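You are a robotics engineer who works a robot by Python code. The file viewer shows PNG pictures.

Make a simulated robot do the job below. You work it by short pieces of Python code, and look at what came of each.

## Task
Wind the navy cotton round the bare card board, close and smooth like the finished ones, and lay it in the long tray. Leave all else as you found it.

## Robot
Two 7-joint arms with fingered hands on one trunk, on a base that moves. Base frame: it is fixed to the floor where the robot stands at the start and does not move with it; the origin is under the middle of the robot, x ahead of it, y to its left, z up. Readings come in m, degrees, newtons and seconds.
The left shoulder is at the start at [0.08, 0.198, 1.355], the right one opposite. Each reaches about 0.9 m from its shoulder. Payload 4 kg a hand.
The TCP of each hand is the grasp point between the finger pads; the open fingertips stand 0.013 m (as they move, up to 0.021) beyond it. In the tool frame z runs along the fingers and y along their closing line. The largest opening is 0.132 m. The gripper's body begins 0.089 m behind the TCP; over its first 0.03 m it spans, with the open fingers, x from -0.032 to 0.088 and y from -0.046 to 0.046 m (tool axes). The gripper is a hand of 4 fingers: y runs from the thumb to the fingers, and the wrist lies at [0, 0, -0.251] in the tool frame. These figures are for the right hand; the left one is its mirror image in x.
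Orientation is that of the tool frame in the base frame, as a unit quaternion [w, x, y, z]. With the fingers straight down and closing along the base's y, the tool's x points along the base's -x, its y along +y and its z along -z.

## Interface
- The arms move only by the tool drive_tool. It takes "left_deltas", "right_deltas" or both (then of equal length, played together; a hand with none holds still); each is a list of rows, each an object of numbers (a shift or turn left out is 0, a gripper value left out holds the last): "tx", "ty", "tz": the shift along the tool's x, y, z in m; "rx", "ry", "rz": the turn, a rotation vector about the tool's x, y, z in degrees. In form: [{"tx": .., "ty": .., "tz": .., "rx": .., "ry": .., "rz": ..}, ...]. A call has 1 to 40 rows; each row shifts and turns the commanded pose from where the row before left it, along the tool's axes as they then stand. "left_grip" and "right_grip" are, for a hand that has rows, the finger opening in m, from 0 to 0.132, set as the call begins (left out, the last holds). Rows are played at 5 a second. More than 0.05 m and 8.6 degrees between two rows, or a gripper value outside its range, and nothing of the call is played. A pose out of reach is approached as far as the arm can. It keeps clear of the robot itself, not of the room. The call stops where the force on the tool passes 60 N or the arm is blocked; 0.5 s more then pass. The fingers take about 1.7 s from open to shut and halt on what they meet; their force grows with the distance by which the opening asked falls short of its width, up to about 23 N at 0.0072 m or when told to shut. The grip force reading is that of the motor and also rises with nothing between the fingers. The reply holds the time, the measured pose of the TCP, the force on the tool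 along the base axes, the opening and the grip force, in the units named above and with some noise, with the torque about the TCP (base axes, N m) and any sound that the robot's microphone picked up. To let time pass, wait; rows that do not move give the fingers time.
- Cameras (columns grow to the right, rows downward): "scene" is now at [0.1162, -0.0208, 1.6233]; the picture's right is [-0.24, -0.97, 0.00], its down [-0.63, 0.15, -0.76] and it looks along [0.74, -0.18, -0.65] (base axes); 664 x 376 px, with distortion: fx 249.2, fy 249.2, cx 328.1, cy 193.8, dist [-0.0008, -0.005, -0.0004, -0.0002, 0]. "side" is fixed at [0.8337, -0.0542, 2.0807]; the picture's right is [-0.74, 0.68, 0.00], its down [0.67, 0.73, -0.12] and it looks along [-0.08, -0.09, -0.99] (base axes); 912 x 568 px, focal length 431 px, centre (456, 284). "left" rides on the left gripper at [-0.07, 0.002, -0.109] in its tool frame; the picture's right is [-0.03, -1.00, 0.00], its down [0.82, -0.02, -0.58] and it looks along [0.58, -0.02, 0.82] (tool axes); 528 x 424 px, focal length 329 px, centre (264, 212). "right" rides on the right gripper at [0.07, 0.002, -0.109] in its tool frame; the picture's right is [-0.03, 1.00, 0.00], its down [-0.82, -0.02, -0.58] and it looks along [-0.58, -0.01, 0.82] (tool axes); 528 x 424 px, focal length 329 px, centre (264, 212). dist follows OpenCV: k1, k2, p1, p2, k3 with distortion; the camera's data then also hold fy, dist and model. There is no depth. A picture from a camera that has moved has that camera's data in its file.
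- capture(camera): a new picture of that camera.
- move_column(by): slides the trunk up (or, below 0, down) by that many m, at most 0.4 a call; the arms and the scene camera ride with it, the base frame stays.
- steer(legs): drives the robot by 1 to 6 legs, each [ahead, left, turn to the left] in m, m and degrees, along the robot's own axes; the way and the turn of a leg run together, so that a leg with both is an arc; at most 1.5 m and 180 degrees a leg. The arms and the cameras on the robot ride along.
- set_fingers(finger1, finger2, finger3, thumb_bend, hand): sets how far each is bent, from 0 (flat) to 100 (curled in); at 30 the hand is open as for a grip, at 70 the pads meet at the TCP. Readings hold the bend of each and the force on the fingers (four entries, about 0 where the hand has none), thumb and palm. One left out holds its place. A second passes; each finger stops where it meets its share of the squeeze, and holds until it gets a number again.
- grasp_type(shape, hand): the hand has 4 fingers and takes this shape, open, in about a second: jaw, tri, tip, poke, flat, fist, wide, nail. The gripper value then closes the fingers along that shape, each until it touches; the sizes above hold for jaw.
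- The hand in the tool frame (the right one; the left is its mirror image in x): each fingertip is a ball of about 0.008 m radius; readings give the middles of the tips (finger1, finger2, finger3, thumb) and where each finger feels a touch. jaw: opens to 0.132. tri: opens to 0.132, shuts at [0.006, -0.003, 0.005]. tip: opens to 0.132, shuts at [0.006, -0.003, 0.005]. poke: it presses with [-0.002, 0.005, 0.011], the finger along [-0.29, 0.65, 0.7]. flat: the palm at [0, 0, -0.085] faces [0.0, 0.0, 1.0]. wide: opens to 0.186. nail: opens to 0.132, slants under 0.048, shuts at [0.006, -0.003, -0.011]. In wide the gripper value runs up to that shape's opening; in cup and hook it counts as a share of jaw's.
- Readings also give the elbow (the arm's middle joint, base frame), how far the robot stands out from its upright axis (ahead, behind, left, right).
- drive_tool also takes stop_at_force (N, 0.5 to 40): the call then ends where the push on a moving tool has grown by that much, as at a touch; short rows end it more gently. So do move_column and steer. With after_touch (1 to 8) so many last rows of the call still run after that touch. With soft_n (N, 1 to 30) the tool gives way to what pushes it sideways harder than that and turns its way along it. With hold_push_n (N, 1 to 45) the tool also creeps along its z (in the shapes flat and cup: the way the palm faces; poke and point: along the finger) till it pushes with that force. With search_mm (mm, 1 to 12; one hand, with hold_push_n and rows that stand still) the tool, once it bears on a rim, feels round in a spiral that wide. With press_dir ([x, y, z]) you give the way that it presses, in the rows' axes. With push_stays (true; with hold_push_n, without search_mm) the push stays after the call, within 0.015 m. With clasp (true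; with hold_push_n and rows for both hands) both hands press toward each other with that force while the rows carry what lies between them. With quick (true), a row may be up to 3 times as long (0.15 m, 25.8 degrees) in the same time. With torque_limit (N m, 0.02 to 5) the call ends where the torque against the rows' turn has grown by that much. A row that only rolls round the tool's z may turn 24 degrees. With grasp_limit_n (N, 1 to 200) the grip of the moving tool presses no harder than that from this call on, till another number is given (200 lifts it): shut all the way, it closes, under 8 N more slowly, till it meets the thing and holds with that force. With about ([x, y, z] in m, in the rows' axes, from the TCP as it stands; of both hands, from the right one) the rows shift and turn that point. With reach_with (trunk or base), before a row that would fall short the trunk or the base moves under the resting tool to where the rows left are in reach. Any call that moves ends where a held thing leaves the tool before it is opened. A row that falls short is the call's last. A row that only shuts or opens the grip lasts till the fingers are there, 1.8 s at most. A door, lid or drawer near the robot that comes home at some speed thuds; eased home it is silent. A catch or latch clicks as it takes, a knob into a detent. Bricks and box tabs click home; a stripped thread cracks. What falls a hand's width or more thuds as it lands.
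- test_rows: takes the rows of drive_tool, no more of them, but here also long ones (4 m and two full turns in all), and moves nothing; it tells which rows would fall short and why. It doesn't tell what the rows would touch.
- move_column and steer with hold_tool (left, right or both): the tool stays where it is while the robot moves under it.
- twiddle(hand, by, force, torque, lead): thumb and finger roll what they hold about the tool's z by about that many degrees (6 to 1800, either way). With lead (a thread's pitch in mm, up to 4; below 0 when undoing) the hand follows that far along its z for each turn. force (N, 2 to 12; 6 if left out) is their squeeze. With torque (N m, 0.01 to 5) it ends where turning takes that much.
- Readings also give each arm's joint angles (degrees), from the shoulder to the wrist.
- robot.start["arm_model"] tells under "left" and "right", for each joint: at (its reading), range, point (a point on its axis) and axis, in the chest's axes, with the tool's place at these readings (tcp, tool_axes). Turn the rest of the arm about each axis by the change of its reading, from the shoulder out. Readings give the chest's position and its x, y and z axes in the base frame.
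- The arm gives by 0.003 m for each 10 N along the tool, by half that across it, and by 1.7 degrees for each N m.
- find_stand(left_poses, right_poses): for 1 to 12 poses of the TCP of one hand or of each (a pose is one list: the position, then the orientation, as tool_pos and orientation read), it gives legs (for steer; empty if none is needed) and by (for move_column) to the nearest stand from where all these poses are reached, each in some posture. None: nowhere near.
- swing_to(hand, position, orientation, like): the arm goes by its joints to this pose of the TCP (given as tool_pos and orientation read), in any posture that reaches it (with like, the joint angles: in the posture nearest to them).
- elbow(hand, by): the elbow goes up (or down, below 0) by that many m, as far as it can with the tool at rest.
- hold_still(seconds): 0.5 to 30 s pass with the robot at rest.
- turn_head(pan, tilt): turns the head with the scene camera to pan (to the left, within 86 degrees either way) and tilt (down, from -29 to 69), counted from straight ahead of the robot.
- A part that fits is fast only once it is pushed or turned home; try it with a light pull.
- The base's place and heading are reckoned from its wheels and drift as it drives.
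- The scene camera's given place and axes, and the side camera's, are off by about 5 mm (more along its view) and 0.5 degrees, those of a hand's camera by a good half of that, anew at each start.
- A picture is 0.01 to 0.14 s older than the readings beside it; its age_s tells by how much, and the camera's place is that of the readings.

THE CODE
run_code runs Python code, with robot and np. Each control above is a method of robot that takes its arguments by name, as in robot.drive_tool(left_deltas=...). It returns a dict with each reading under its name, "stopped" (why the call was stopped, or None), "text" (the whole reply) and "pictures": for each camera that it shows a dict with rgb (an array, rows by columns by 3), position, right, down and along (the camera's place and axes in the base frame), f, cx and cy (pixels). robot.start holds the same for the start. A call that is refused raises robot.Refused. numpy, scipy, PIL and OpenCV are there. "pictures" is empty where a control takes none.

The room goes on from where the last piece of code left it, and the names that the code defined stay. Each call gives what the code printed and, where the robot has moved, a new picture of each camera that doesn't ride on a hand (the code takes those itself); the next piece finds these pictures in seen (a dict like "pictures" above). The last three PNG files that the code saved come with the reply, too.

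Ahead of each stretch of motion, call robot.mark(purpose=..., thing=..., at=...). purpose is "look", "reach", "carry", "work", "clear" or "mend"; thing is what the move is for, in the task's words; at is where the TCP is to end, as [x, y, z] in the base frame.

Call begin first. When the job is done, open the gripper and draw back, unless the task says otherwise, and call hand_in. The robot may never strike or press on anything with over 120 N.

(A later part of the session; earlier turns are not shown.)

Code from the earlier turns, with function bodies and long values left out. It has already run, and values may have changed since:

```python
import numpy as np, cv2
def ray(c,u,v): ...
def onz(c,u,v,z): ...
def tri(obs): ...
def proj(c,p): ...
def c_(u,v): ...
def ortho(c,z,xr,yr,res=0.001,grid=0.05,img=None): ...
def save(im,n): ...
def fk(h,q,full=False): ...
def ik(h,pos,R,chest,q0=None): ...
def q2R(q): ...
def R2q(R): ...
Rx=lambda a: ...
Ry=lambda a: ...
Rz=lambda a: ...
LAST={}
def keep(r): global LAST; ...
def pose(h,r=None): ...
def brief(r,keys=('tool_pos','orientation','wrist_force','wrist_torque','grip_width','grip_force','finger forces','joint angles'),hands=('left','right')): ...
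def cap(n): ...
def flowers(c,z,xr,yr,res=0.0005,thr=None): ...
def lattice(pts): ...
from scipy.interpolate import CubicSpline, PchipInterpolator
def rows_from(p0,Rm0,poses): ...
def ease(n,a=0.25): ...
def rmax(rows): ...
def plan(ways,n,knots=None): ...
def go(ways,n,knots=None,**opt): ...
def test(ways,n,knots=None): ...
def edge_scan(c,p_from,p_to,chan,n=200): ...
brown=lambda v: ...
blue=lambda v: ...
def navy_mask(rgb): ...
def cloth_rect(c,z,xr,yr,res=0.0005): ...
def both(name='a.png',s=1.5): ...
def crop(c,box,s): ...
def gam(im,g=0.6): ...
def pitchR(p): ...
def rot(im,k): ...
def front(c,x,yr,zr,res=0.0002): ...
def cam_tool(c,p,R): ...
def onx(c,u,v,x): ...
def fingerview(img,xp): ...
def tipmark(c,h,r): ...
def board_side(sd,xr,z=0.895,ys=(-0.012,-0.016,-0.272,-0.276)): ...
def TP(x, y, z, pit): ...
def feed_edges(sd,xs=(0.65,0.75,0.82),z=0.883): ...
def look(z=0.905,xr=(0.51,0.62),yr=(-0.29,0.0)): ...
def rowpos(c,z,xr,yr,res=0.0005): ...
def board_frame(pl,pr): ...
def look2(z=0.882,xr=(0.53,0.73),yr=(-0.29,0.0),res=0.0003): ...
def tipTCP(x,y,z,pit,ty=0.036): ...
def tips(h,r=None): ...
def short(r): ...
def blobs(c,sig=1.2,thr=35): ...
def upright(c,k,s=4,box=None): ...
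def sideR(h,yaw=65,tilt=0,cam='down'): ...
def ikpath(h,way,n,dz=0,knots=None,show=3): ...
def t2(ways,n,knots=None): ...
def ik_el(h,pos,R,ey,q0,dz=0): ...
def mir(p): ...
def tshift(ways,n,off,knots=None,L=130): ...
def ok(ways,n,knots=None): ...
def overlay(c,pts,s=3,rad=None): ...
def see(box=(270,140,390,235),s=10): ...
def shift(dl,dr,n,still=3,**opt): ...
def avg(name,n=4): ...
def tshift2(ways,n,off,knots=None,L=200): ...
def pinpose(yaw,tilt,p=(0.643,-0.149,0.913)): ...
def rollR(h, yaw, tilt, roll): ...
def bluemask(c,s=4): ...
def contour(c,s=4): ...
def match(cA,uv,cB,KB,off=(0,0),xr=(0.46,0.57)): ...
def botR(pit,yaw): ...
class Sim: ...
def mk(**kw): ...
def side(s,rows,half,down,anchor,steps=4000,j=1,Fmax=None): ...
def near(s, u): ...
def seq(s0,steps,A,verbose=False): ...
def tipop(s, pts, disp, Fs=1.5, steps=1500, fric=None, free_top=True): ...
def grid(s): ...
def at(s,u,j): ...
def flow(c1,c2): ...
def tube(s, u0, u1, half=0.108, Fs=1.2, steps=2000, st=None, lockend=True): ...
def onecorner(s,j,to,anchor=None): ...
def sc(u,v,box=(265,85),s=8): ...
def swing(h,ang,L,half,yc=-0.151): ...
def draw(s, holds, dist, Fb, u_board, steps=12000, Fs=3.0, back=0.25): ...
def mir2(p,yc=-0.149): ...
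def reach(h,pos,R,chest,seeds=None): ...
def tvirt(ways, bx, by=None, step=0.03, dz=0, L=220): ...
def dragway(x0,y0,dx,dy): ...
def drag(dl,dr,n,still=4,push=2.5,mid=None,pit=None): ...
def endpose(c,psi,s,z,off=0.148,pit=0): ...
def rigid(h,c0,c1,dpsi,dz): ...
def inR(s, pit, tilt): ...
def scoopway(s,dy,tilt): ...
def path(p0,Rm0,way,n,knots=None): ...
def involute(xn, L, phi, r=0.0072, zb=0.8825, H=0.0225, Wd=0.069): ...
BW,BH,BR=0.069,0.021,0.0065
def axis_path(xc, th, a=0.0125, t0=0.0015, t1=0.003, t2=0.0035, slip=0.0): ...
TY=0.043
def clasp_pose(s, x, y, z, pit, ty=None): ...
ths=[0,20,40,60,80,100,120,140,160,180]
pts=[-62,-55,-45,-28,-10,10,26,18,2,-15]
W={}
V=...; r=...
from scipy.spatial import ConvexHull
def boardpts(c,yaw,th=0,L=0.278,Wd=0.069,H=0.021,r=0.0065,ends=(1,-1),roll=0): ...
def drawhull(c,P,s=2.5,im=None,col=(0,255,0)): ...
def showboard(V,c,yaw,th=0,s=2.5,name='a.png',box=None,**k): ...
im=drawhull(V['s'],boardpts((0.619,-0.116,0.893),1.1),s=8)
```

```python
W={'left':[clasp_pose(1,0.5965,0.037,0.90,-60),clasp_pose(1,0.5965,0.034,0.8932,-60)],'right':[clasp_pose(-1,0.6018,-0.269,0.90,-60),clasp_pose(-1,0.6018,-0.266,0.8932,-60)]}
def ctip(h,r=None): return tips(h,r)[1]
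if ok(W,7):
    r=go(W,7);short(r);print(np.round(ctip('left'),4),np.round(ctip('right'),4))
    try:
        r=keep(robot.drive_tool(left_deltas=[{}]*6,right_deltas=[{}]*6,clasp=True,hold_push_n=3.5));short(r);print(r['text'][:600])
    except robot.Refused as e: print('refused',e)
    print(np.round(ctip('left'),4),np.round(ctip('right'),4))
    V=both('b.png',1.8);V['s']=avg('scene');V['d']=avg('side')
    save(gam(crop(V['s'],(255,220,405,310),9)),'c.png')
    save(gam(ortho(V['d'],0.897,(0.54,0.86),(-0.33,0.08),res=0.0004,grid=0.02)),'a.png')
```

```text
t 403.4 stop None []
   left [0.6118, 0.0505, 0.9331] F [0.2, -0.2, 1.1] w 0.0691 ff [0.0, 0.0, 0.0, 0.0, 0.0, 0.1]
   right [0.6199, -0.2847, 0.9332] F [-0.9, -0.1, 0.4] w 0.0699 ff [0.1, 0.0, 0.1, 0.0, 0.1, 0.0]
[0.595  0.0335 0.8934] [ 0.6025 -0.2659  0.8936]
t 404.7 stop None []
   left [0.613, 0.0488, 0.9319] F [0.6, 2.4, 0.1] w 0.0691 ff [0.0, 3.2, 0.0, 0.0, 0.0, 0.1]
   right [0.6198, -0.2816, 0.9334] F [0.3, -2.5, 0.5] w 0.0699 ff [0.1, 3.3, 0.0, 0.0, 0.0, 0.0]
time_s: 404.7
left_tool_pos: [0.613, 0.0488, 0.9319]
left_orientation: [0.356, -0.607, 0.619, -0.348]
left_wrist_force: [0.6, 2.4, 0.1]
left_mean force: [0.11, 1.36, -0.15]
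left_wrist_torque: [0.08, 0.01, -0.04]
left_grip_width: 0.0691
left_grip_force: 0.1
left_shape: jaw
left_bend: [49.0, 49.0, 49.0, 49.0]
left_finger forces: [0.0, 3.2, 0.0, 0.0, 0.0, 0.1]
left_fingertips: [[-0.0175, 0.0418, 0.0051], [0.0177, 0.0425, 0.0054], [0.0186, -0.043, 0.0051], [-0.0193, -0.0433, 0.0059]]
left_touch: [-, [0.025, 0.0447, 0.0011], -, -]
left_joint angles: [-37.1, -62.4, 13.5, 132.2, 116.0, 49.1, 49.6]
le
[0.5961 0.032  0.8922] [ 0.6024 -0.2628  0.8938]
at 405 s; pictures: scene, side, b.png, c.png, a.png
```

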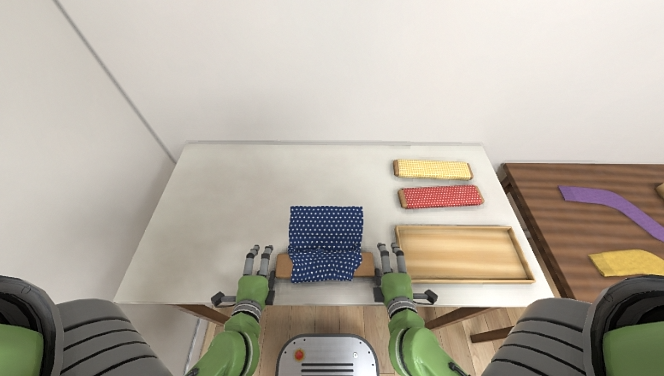

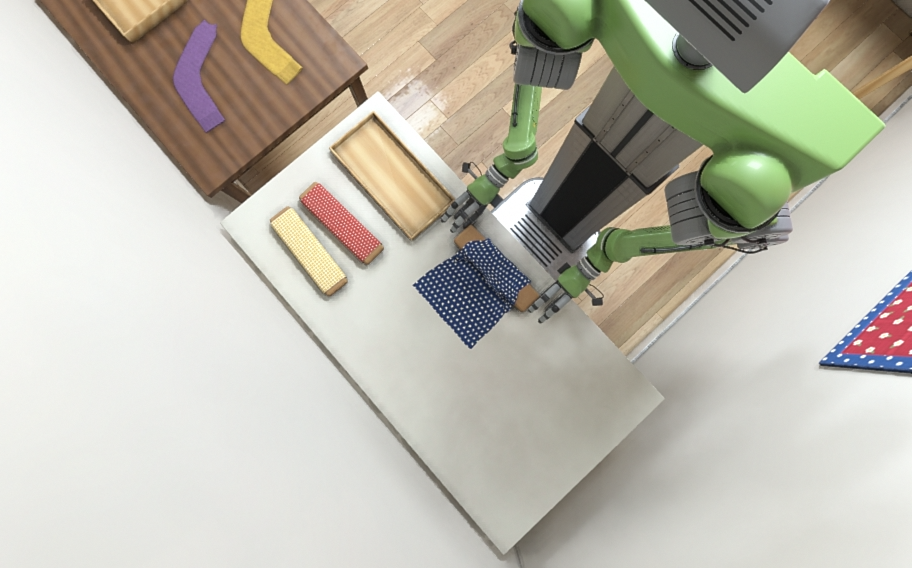

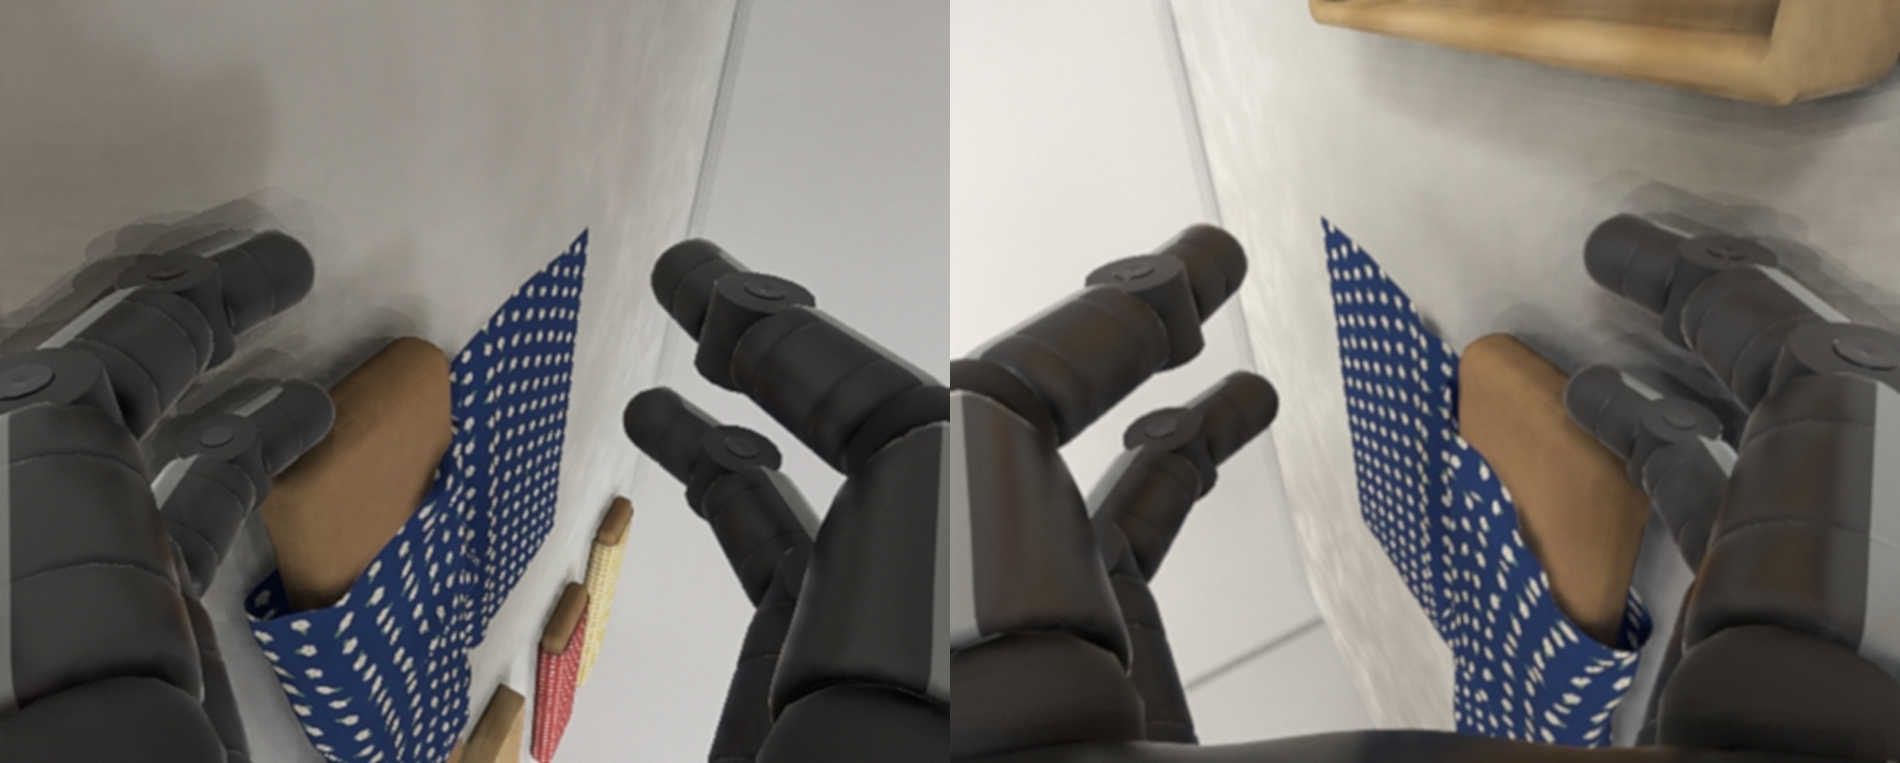

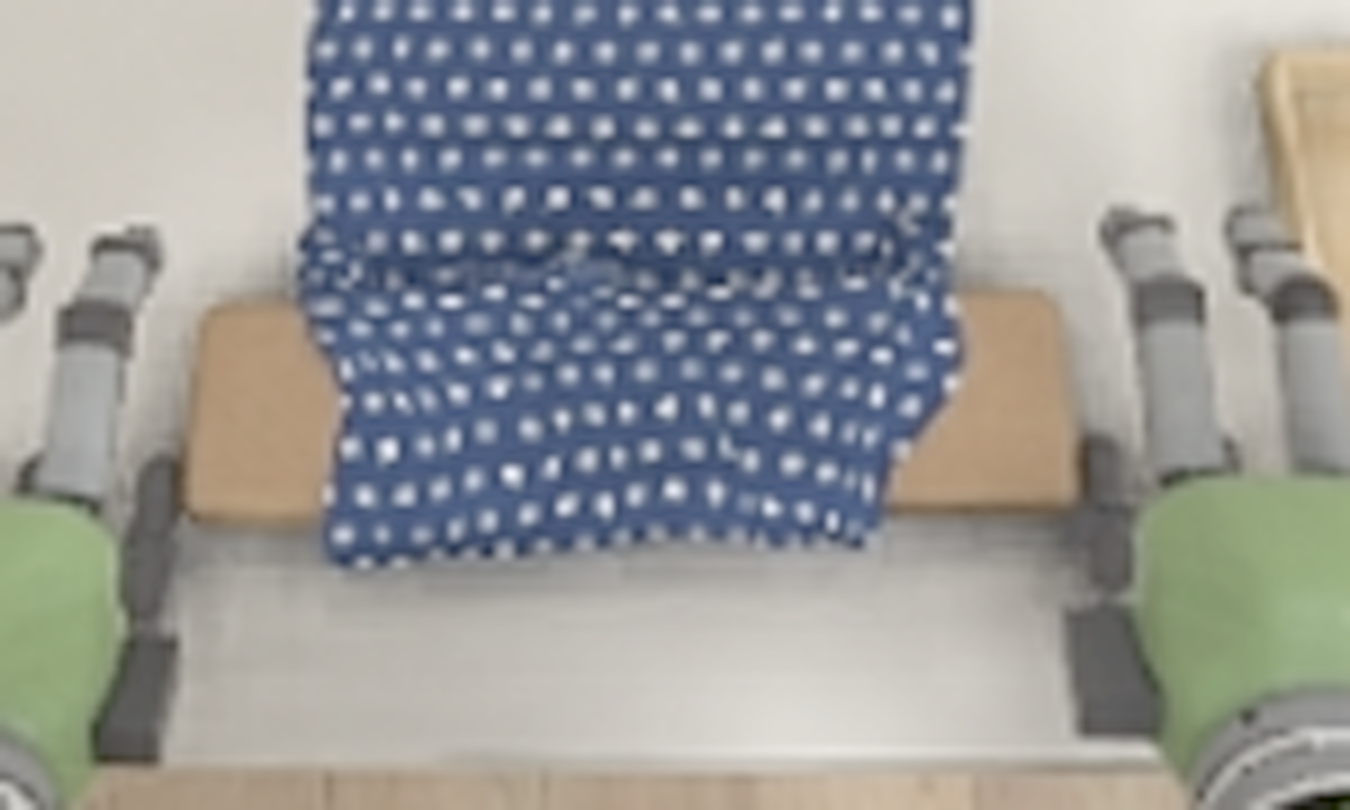

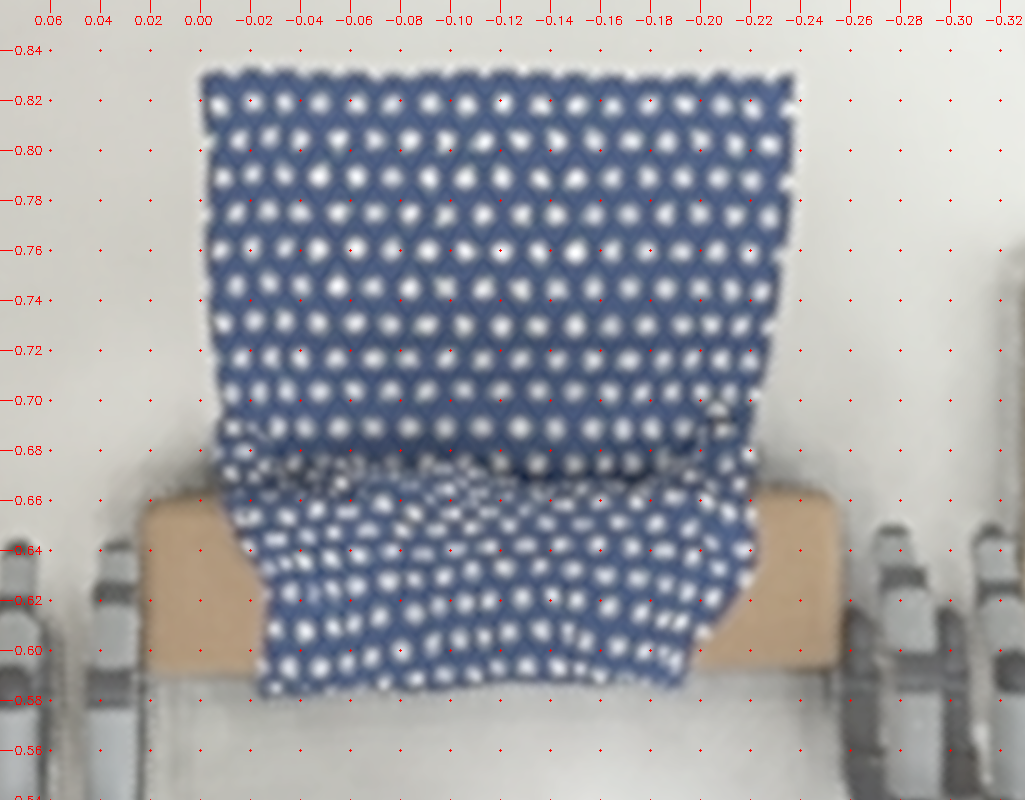

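```python
TIP={h:np.array(LAST[h+'_fingertips'][1]) for h in ('left','right')}
def flip_init(slipL,slipR,a=0.0135,t=(0.0015,0.003,0.0035)):
    return dict(tip0={h:ctip(h).copy() for h in TIP},slip={'left':slipL,'right':slipR},a=a,t=t,th=0)
def flip_ways(F,th1,pit1,n,dz=0,pmid=None):
    kw={};th0=F['th']
    for h in TIP:
        p0,R0=pose(h);pit0=np.degrees(np.arctan2(-R0[0,2],-R0[2,2]));y=ctip(h)[1]
        A=lambda th:axis_path(0,th,F['a'],*F['t'],slip=F['slip'][h])
        tgt=lambda th:np.array([F['tip0'][h][0]+A(th)[0]-A(0)[0],y,F['tip0'][h][2]+A(th)[1]-A(0)[1]+dz])
        e0=ctip(h)-tgt(th0);ps=[]
        for u in ease(n):
            th=th0+(th1-th0)*u
            pit=pit0+(pit1-pit0)*u if pmid is None else float(PchipInterpolator([th0]+[m[0] for m in pmid]+[th1],[pit0]+[m[1] for m in pmid]+[pit1])(min(th,th1)))
            R=pitchR(pit);ps.append((tgt(th)+e0*max(0,1-3*u)-R@TIP[h],R))
        kw[h+'_deltas']=rows_from(p0,R0,ps)
    return kw
def flip(F,th1,pit1,n,push=3.5,**k):
    kw=flip_ways(F,th1,pit1,n,**k);t=robot.test_rows(**kw)['text']
    if 'every row is in reach' not in t: print([l[:260] for l in t.split('\n') if 'fingertips' not in l]);return None
    r=keep(robot.drive_tool(**kw,clasp=True,hold_push_n=push));F['th']=th1;short(r)
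    print(np.round(ctip('left'),4),np.round(ctip('right'),4),r['left_touch'],r['right_touch'],r['left_wrist_torque'],r['right_wrist_torque']);return r
def view(box=(255,195,405,305),xr=(0.54,0.86)):
    V=both('b.png',1.8);V['s']=avg('scene');V['d']=avg('side')
    save(gam(crop(V['s'],box,9)),'c.png')
    save(gam(ortho(V['d'],0.897,xr,(-0.33,0.08),res=0.0004,grid=0.02)),'a.png');return V
F=flip_init(0.002,0.007)
robot.mark(purpose='work',thing='card board',at=[0.77,0.049,0.91])
r=flip(F,55,-36,14)
V=view()
```

```text
t 408.2 stop None []
   left [0.6598, 0.0483, 0.9606] F [0.3, 2.2, -0.8] w 0.0695 ff [0.0, 2.9, 0.1, 0.0, 0.0, 0.0]
   right [0.6632, -0.2824, 0.9604] F [-0.5, -3.3, -0.5] w 0.0698 ff [0.0, 3.0, 0.0, 0.0, 0.0, 0.0]
[0.6284 0.0309 0.9313] [ 0.6314 -0.264   0.9308] [None, [0.0247, 0.0465, 0.0003], None, None] [None, [-0.0247, 0.0481, -0.0033], None, None] [0.08, 0.0, -0.12] [-0.11, -0.05, 0.1]
at 408 s; pictures: scene, side, b.png, c.png, a.png
```

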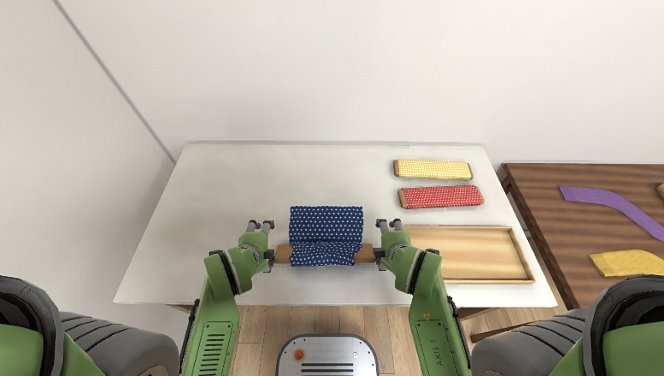

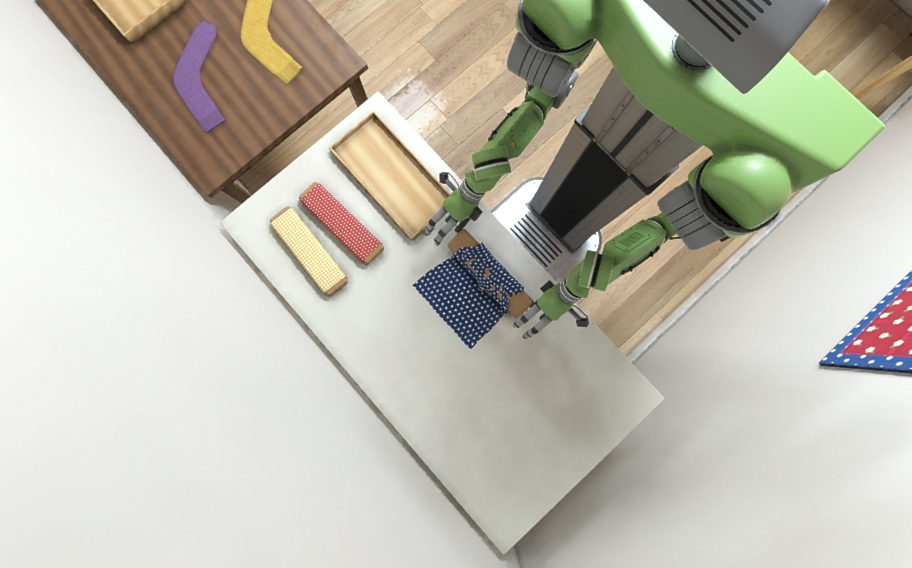

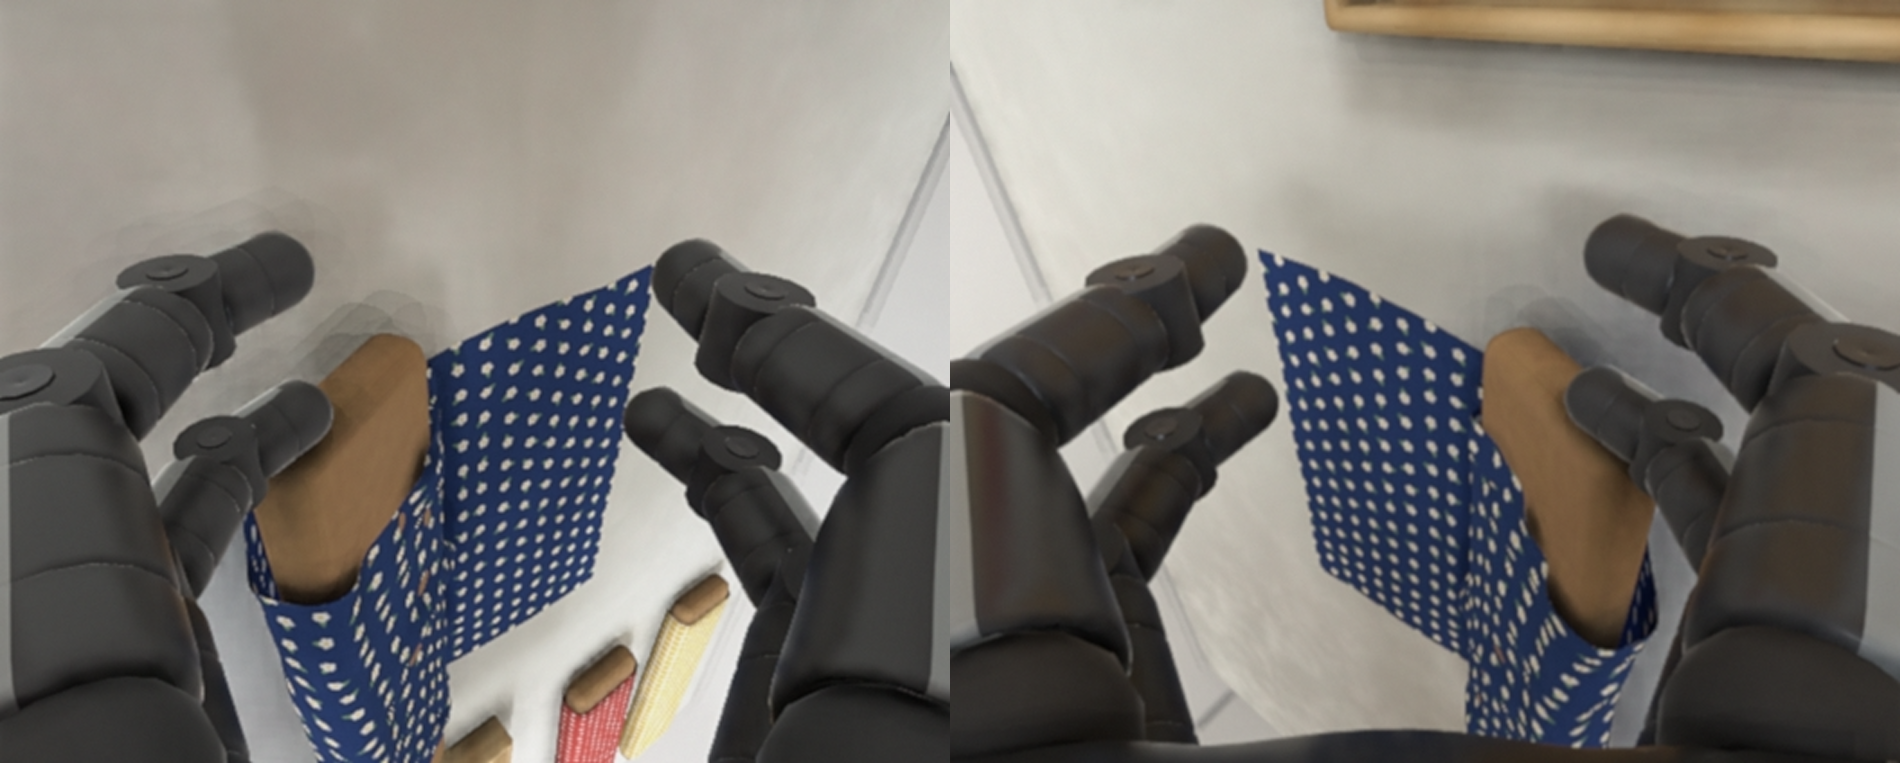

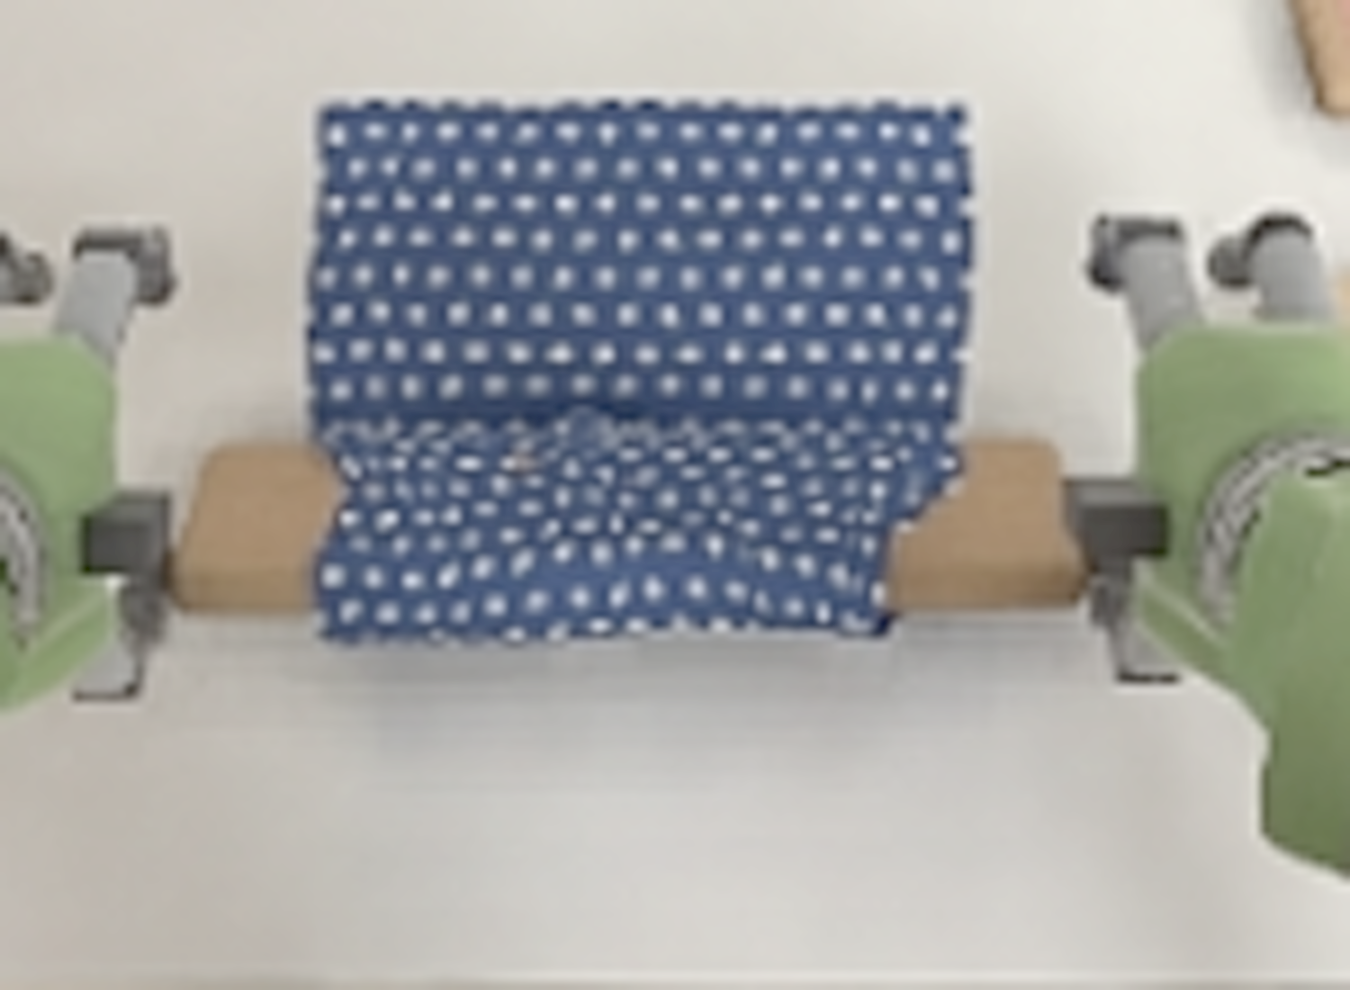

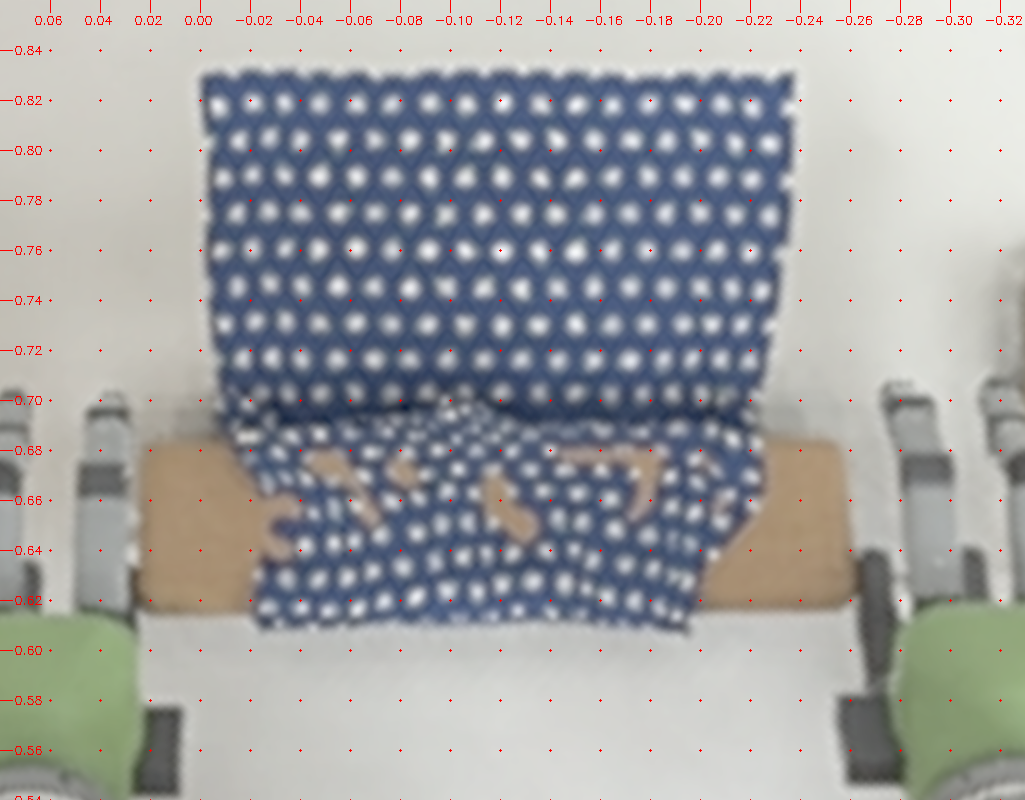

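```python
def bcentre(th,a=0.0135):
    m=(ctip('left')+ctip('right'))/2;return m+Ry(th)@np.array([BW/2-a,0,0])
def byaw(): 
    d=ctip('left')-ctip('right');return np.degrees(np.arctan2(-d[0],d[1]))
def showth(V,ths,s=4,box=[(70,110,320,400),(210,110,460,400)],name='a.png'):
    cols=[(255,0,0),(0,255,0),(255,255,0),(0,255,255)];ims=[]
    for q,b in zip('lr',box):
        im=None
        for th,col in zip(ths,cols): im=drawhull(V[q],boardpts(bcentre(th),byaw(),th),s,im,col)
        ims.append(im[int(b[1]*s):int(b[3]*s),int(b[0]*s):int(b[2]*s)])
    save(np.hstack(ims),name)
showth(V,(24,34,44,55))
```

```text
at 408 s; pictures: a.png
```

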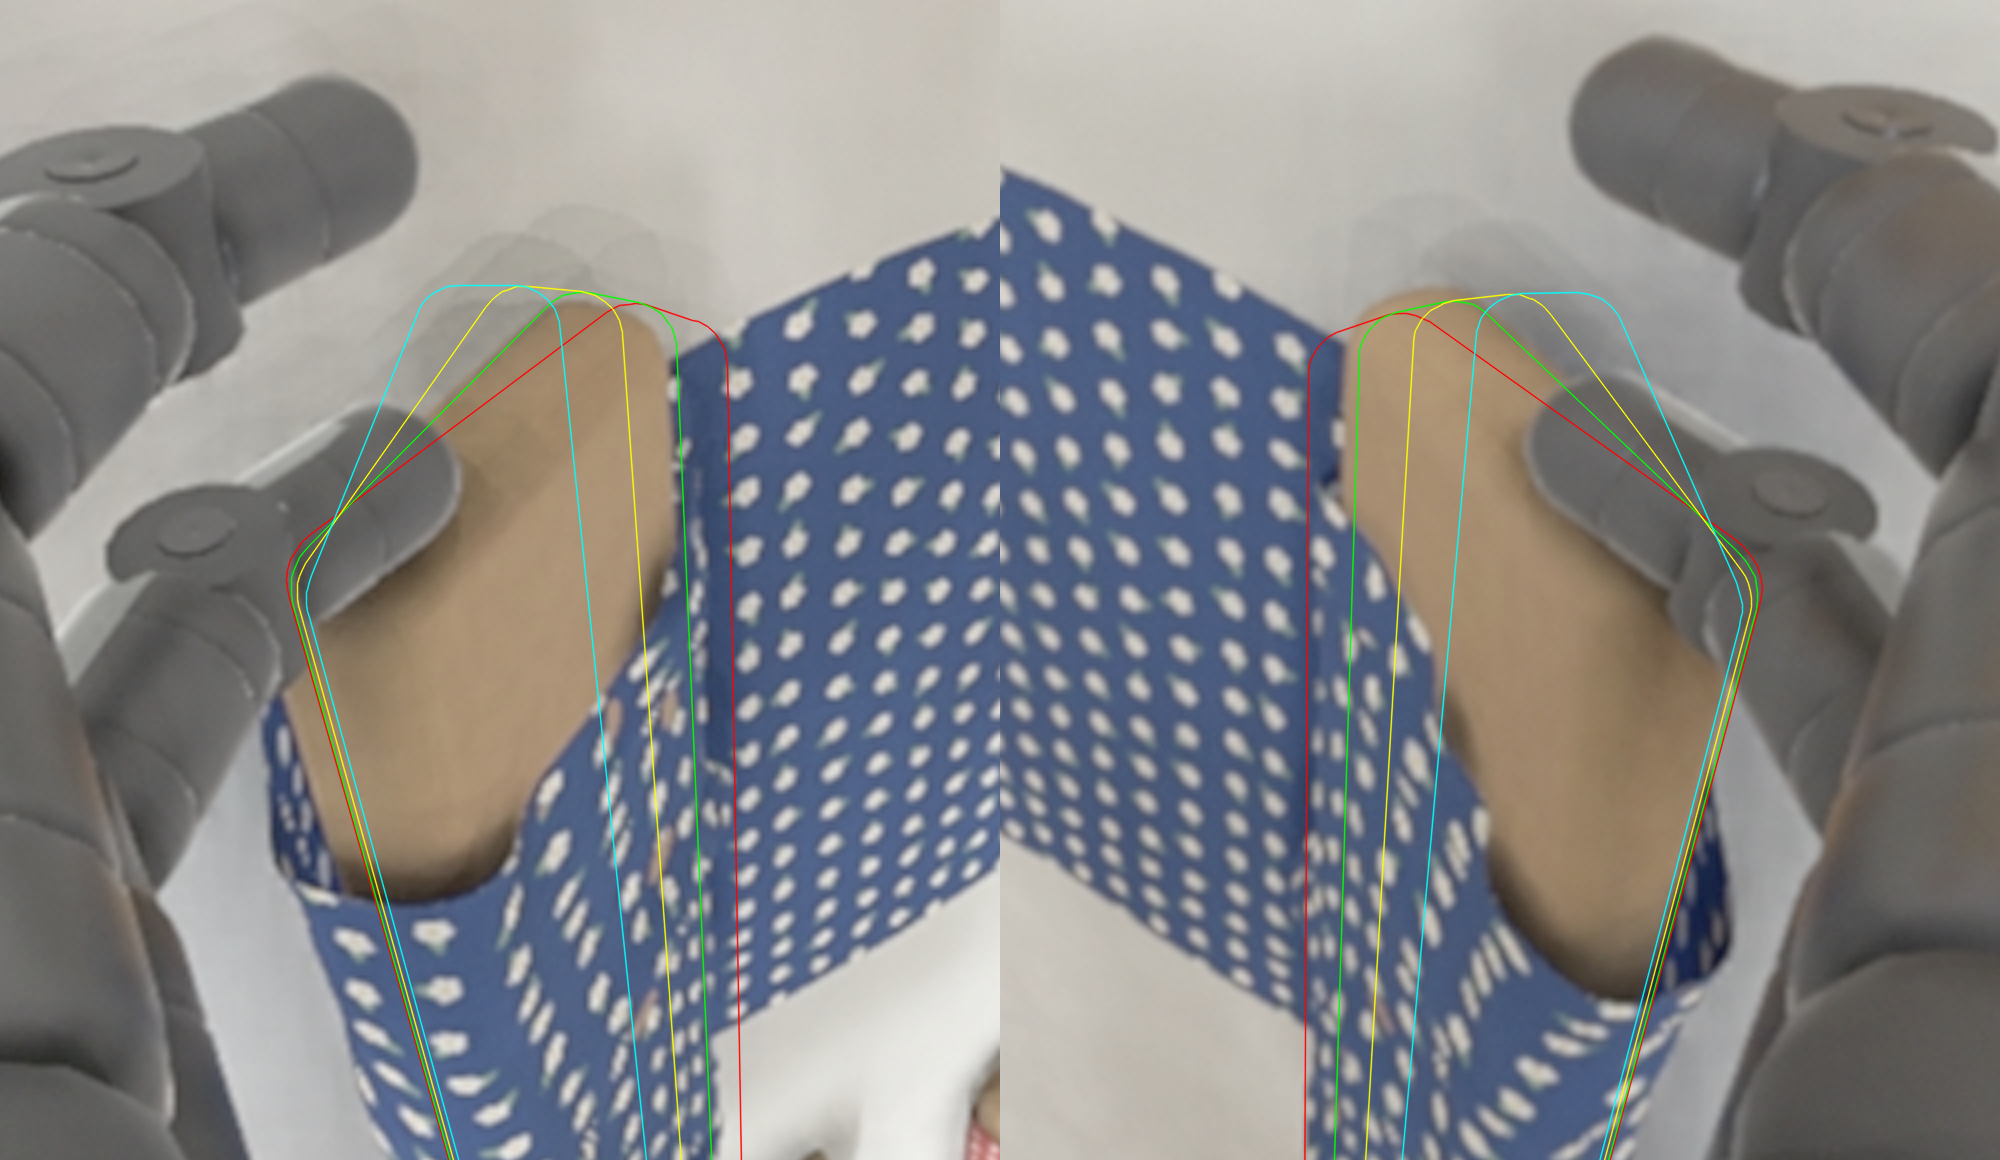

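```python
r=flip(F,56,-17,7,push=2.4)
V=view();showth(V,(44,50,56,62),name='b.png')
```

```text
t 410.1 stop None []
   left [0.6672, 0.0462, 0.9471] F [0.4, 2.5, 0.0] w 0.0689 ff [0.0, 1.9, 0.0, 0.0, 0.0, 0.1]
   right [0.6732, -0.2824, 0.9513] F [-0.2, -1.9, 0.1] w 0.0698 ff [0.0, 1.7, 0.0, 0.1, 0.1, 0.1]
[0.6284 0.029  0.9306] [ 0.6333 -0.2634  0.9346] [None, [0.0255, 0.0454, 0.0], None, None] [None, [-0.0252, 0.0467, -0.0025], None, None] [0.04, 0.02, -0.05] [-0.02, -0.02, 0.11]
at 410 s; pictures: scene, side, c.png, a.png, b.png
```

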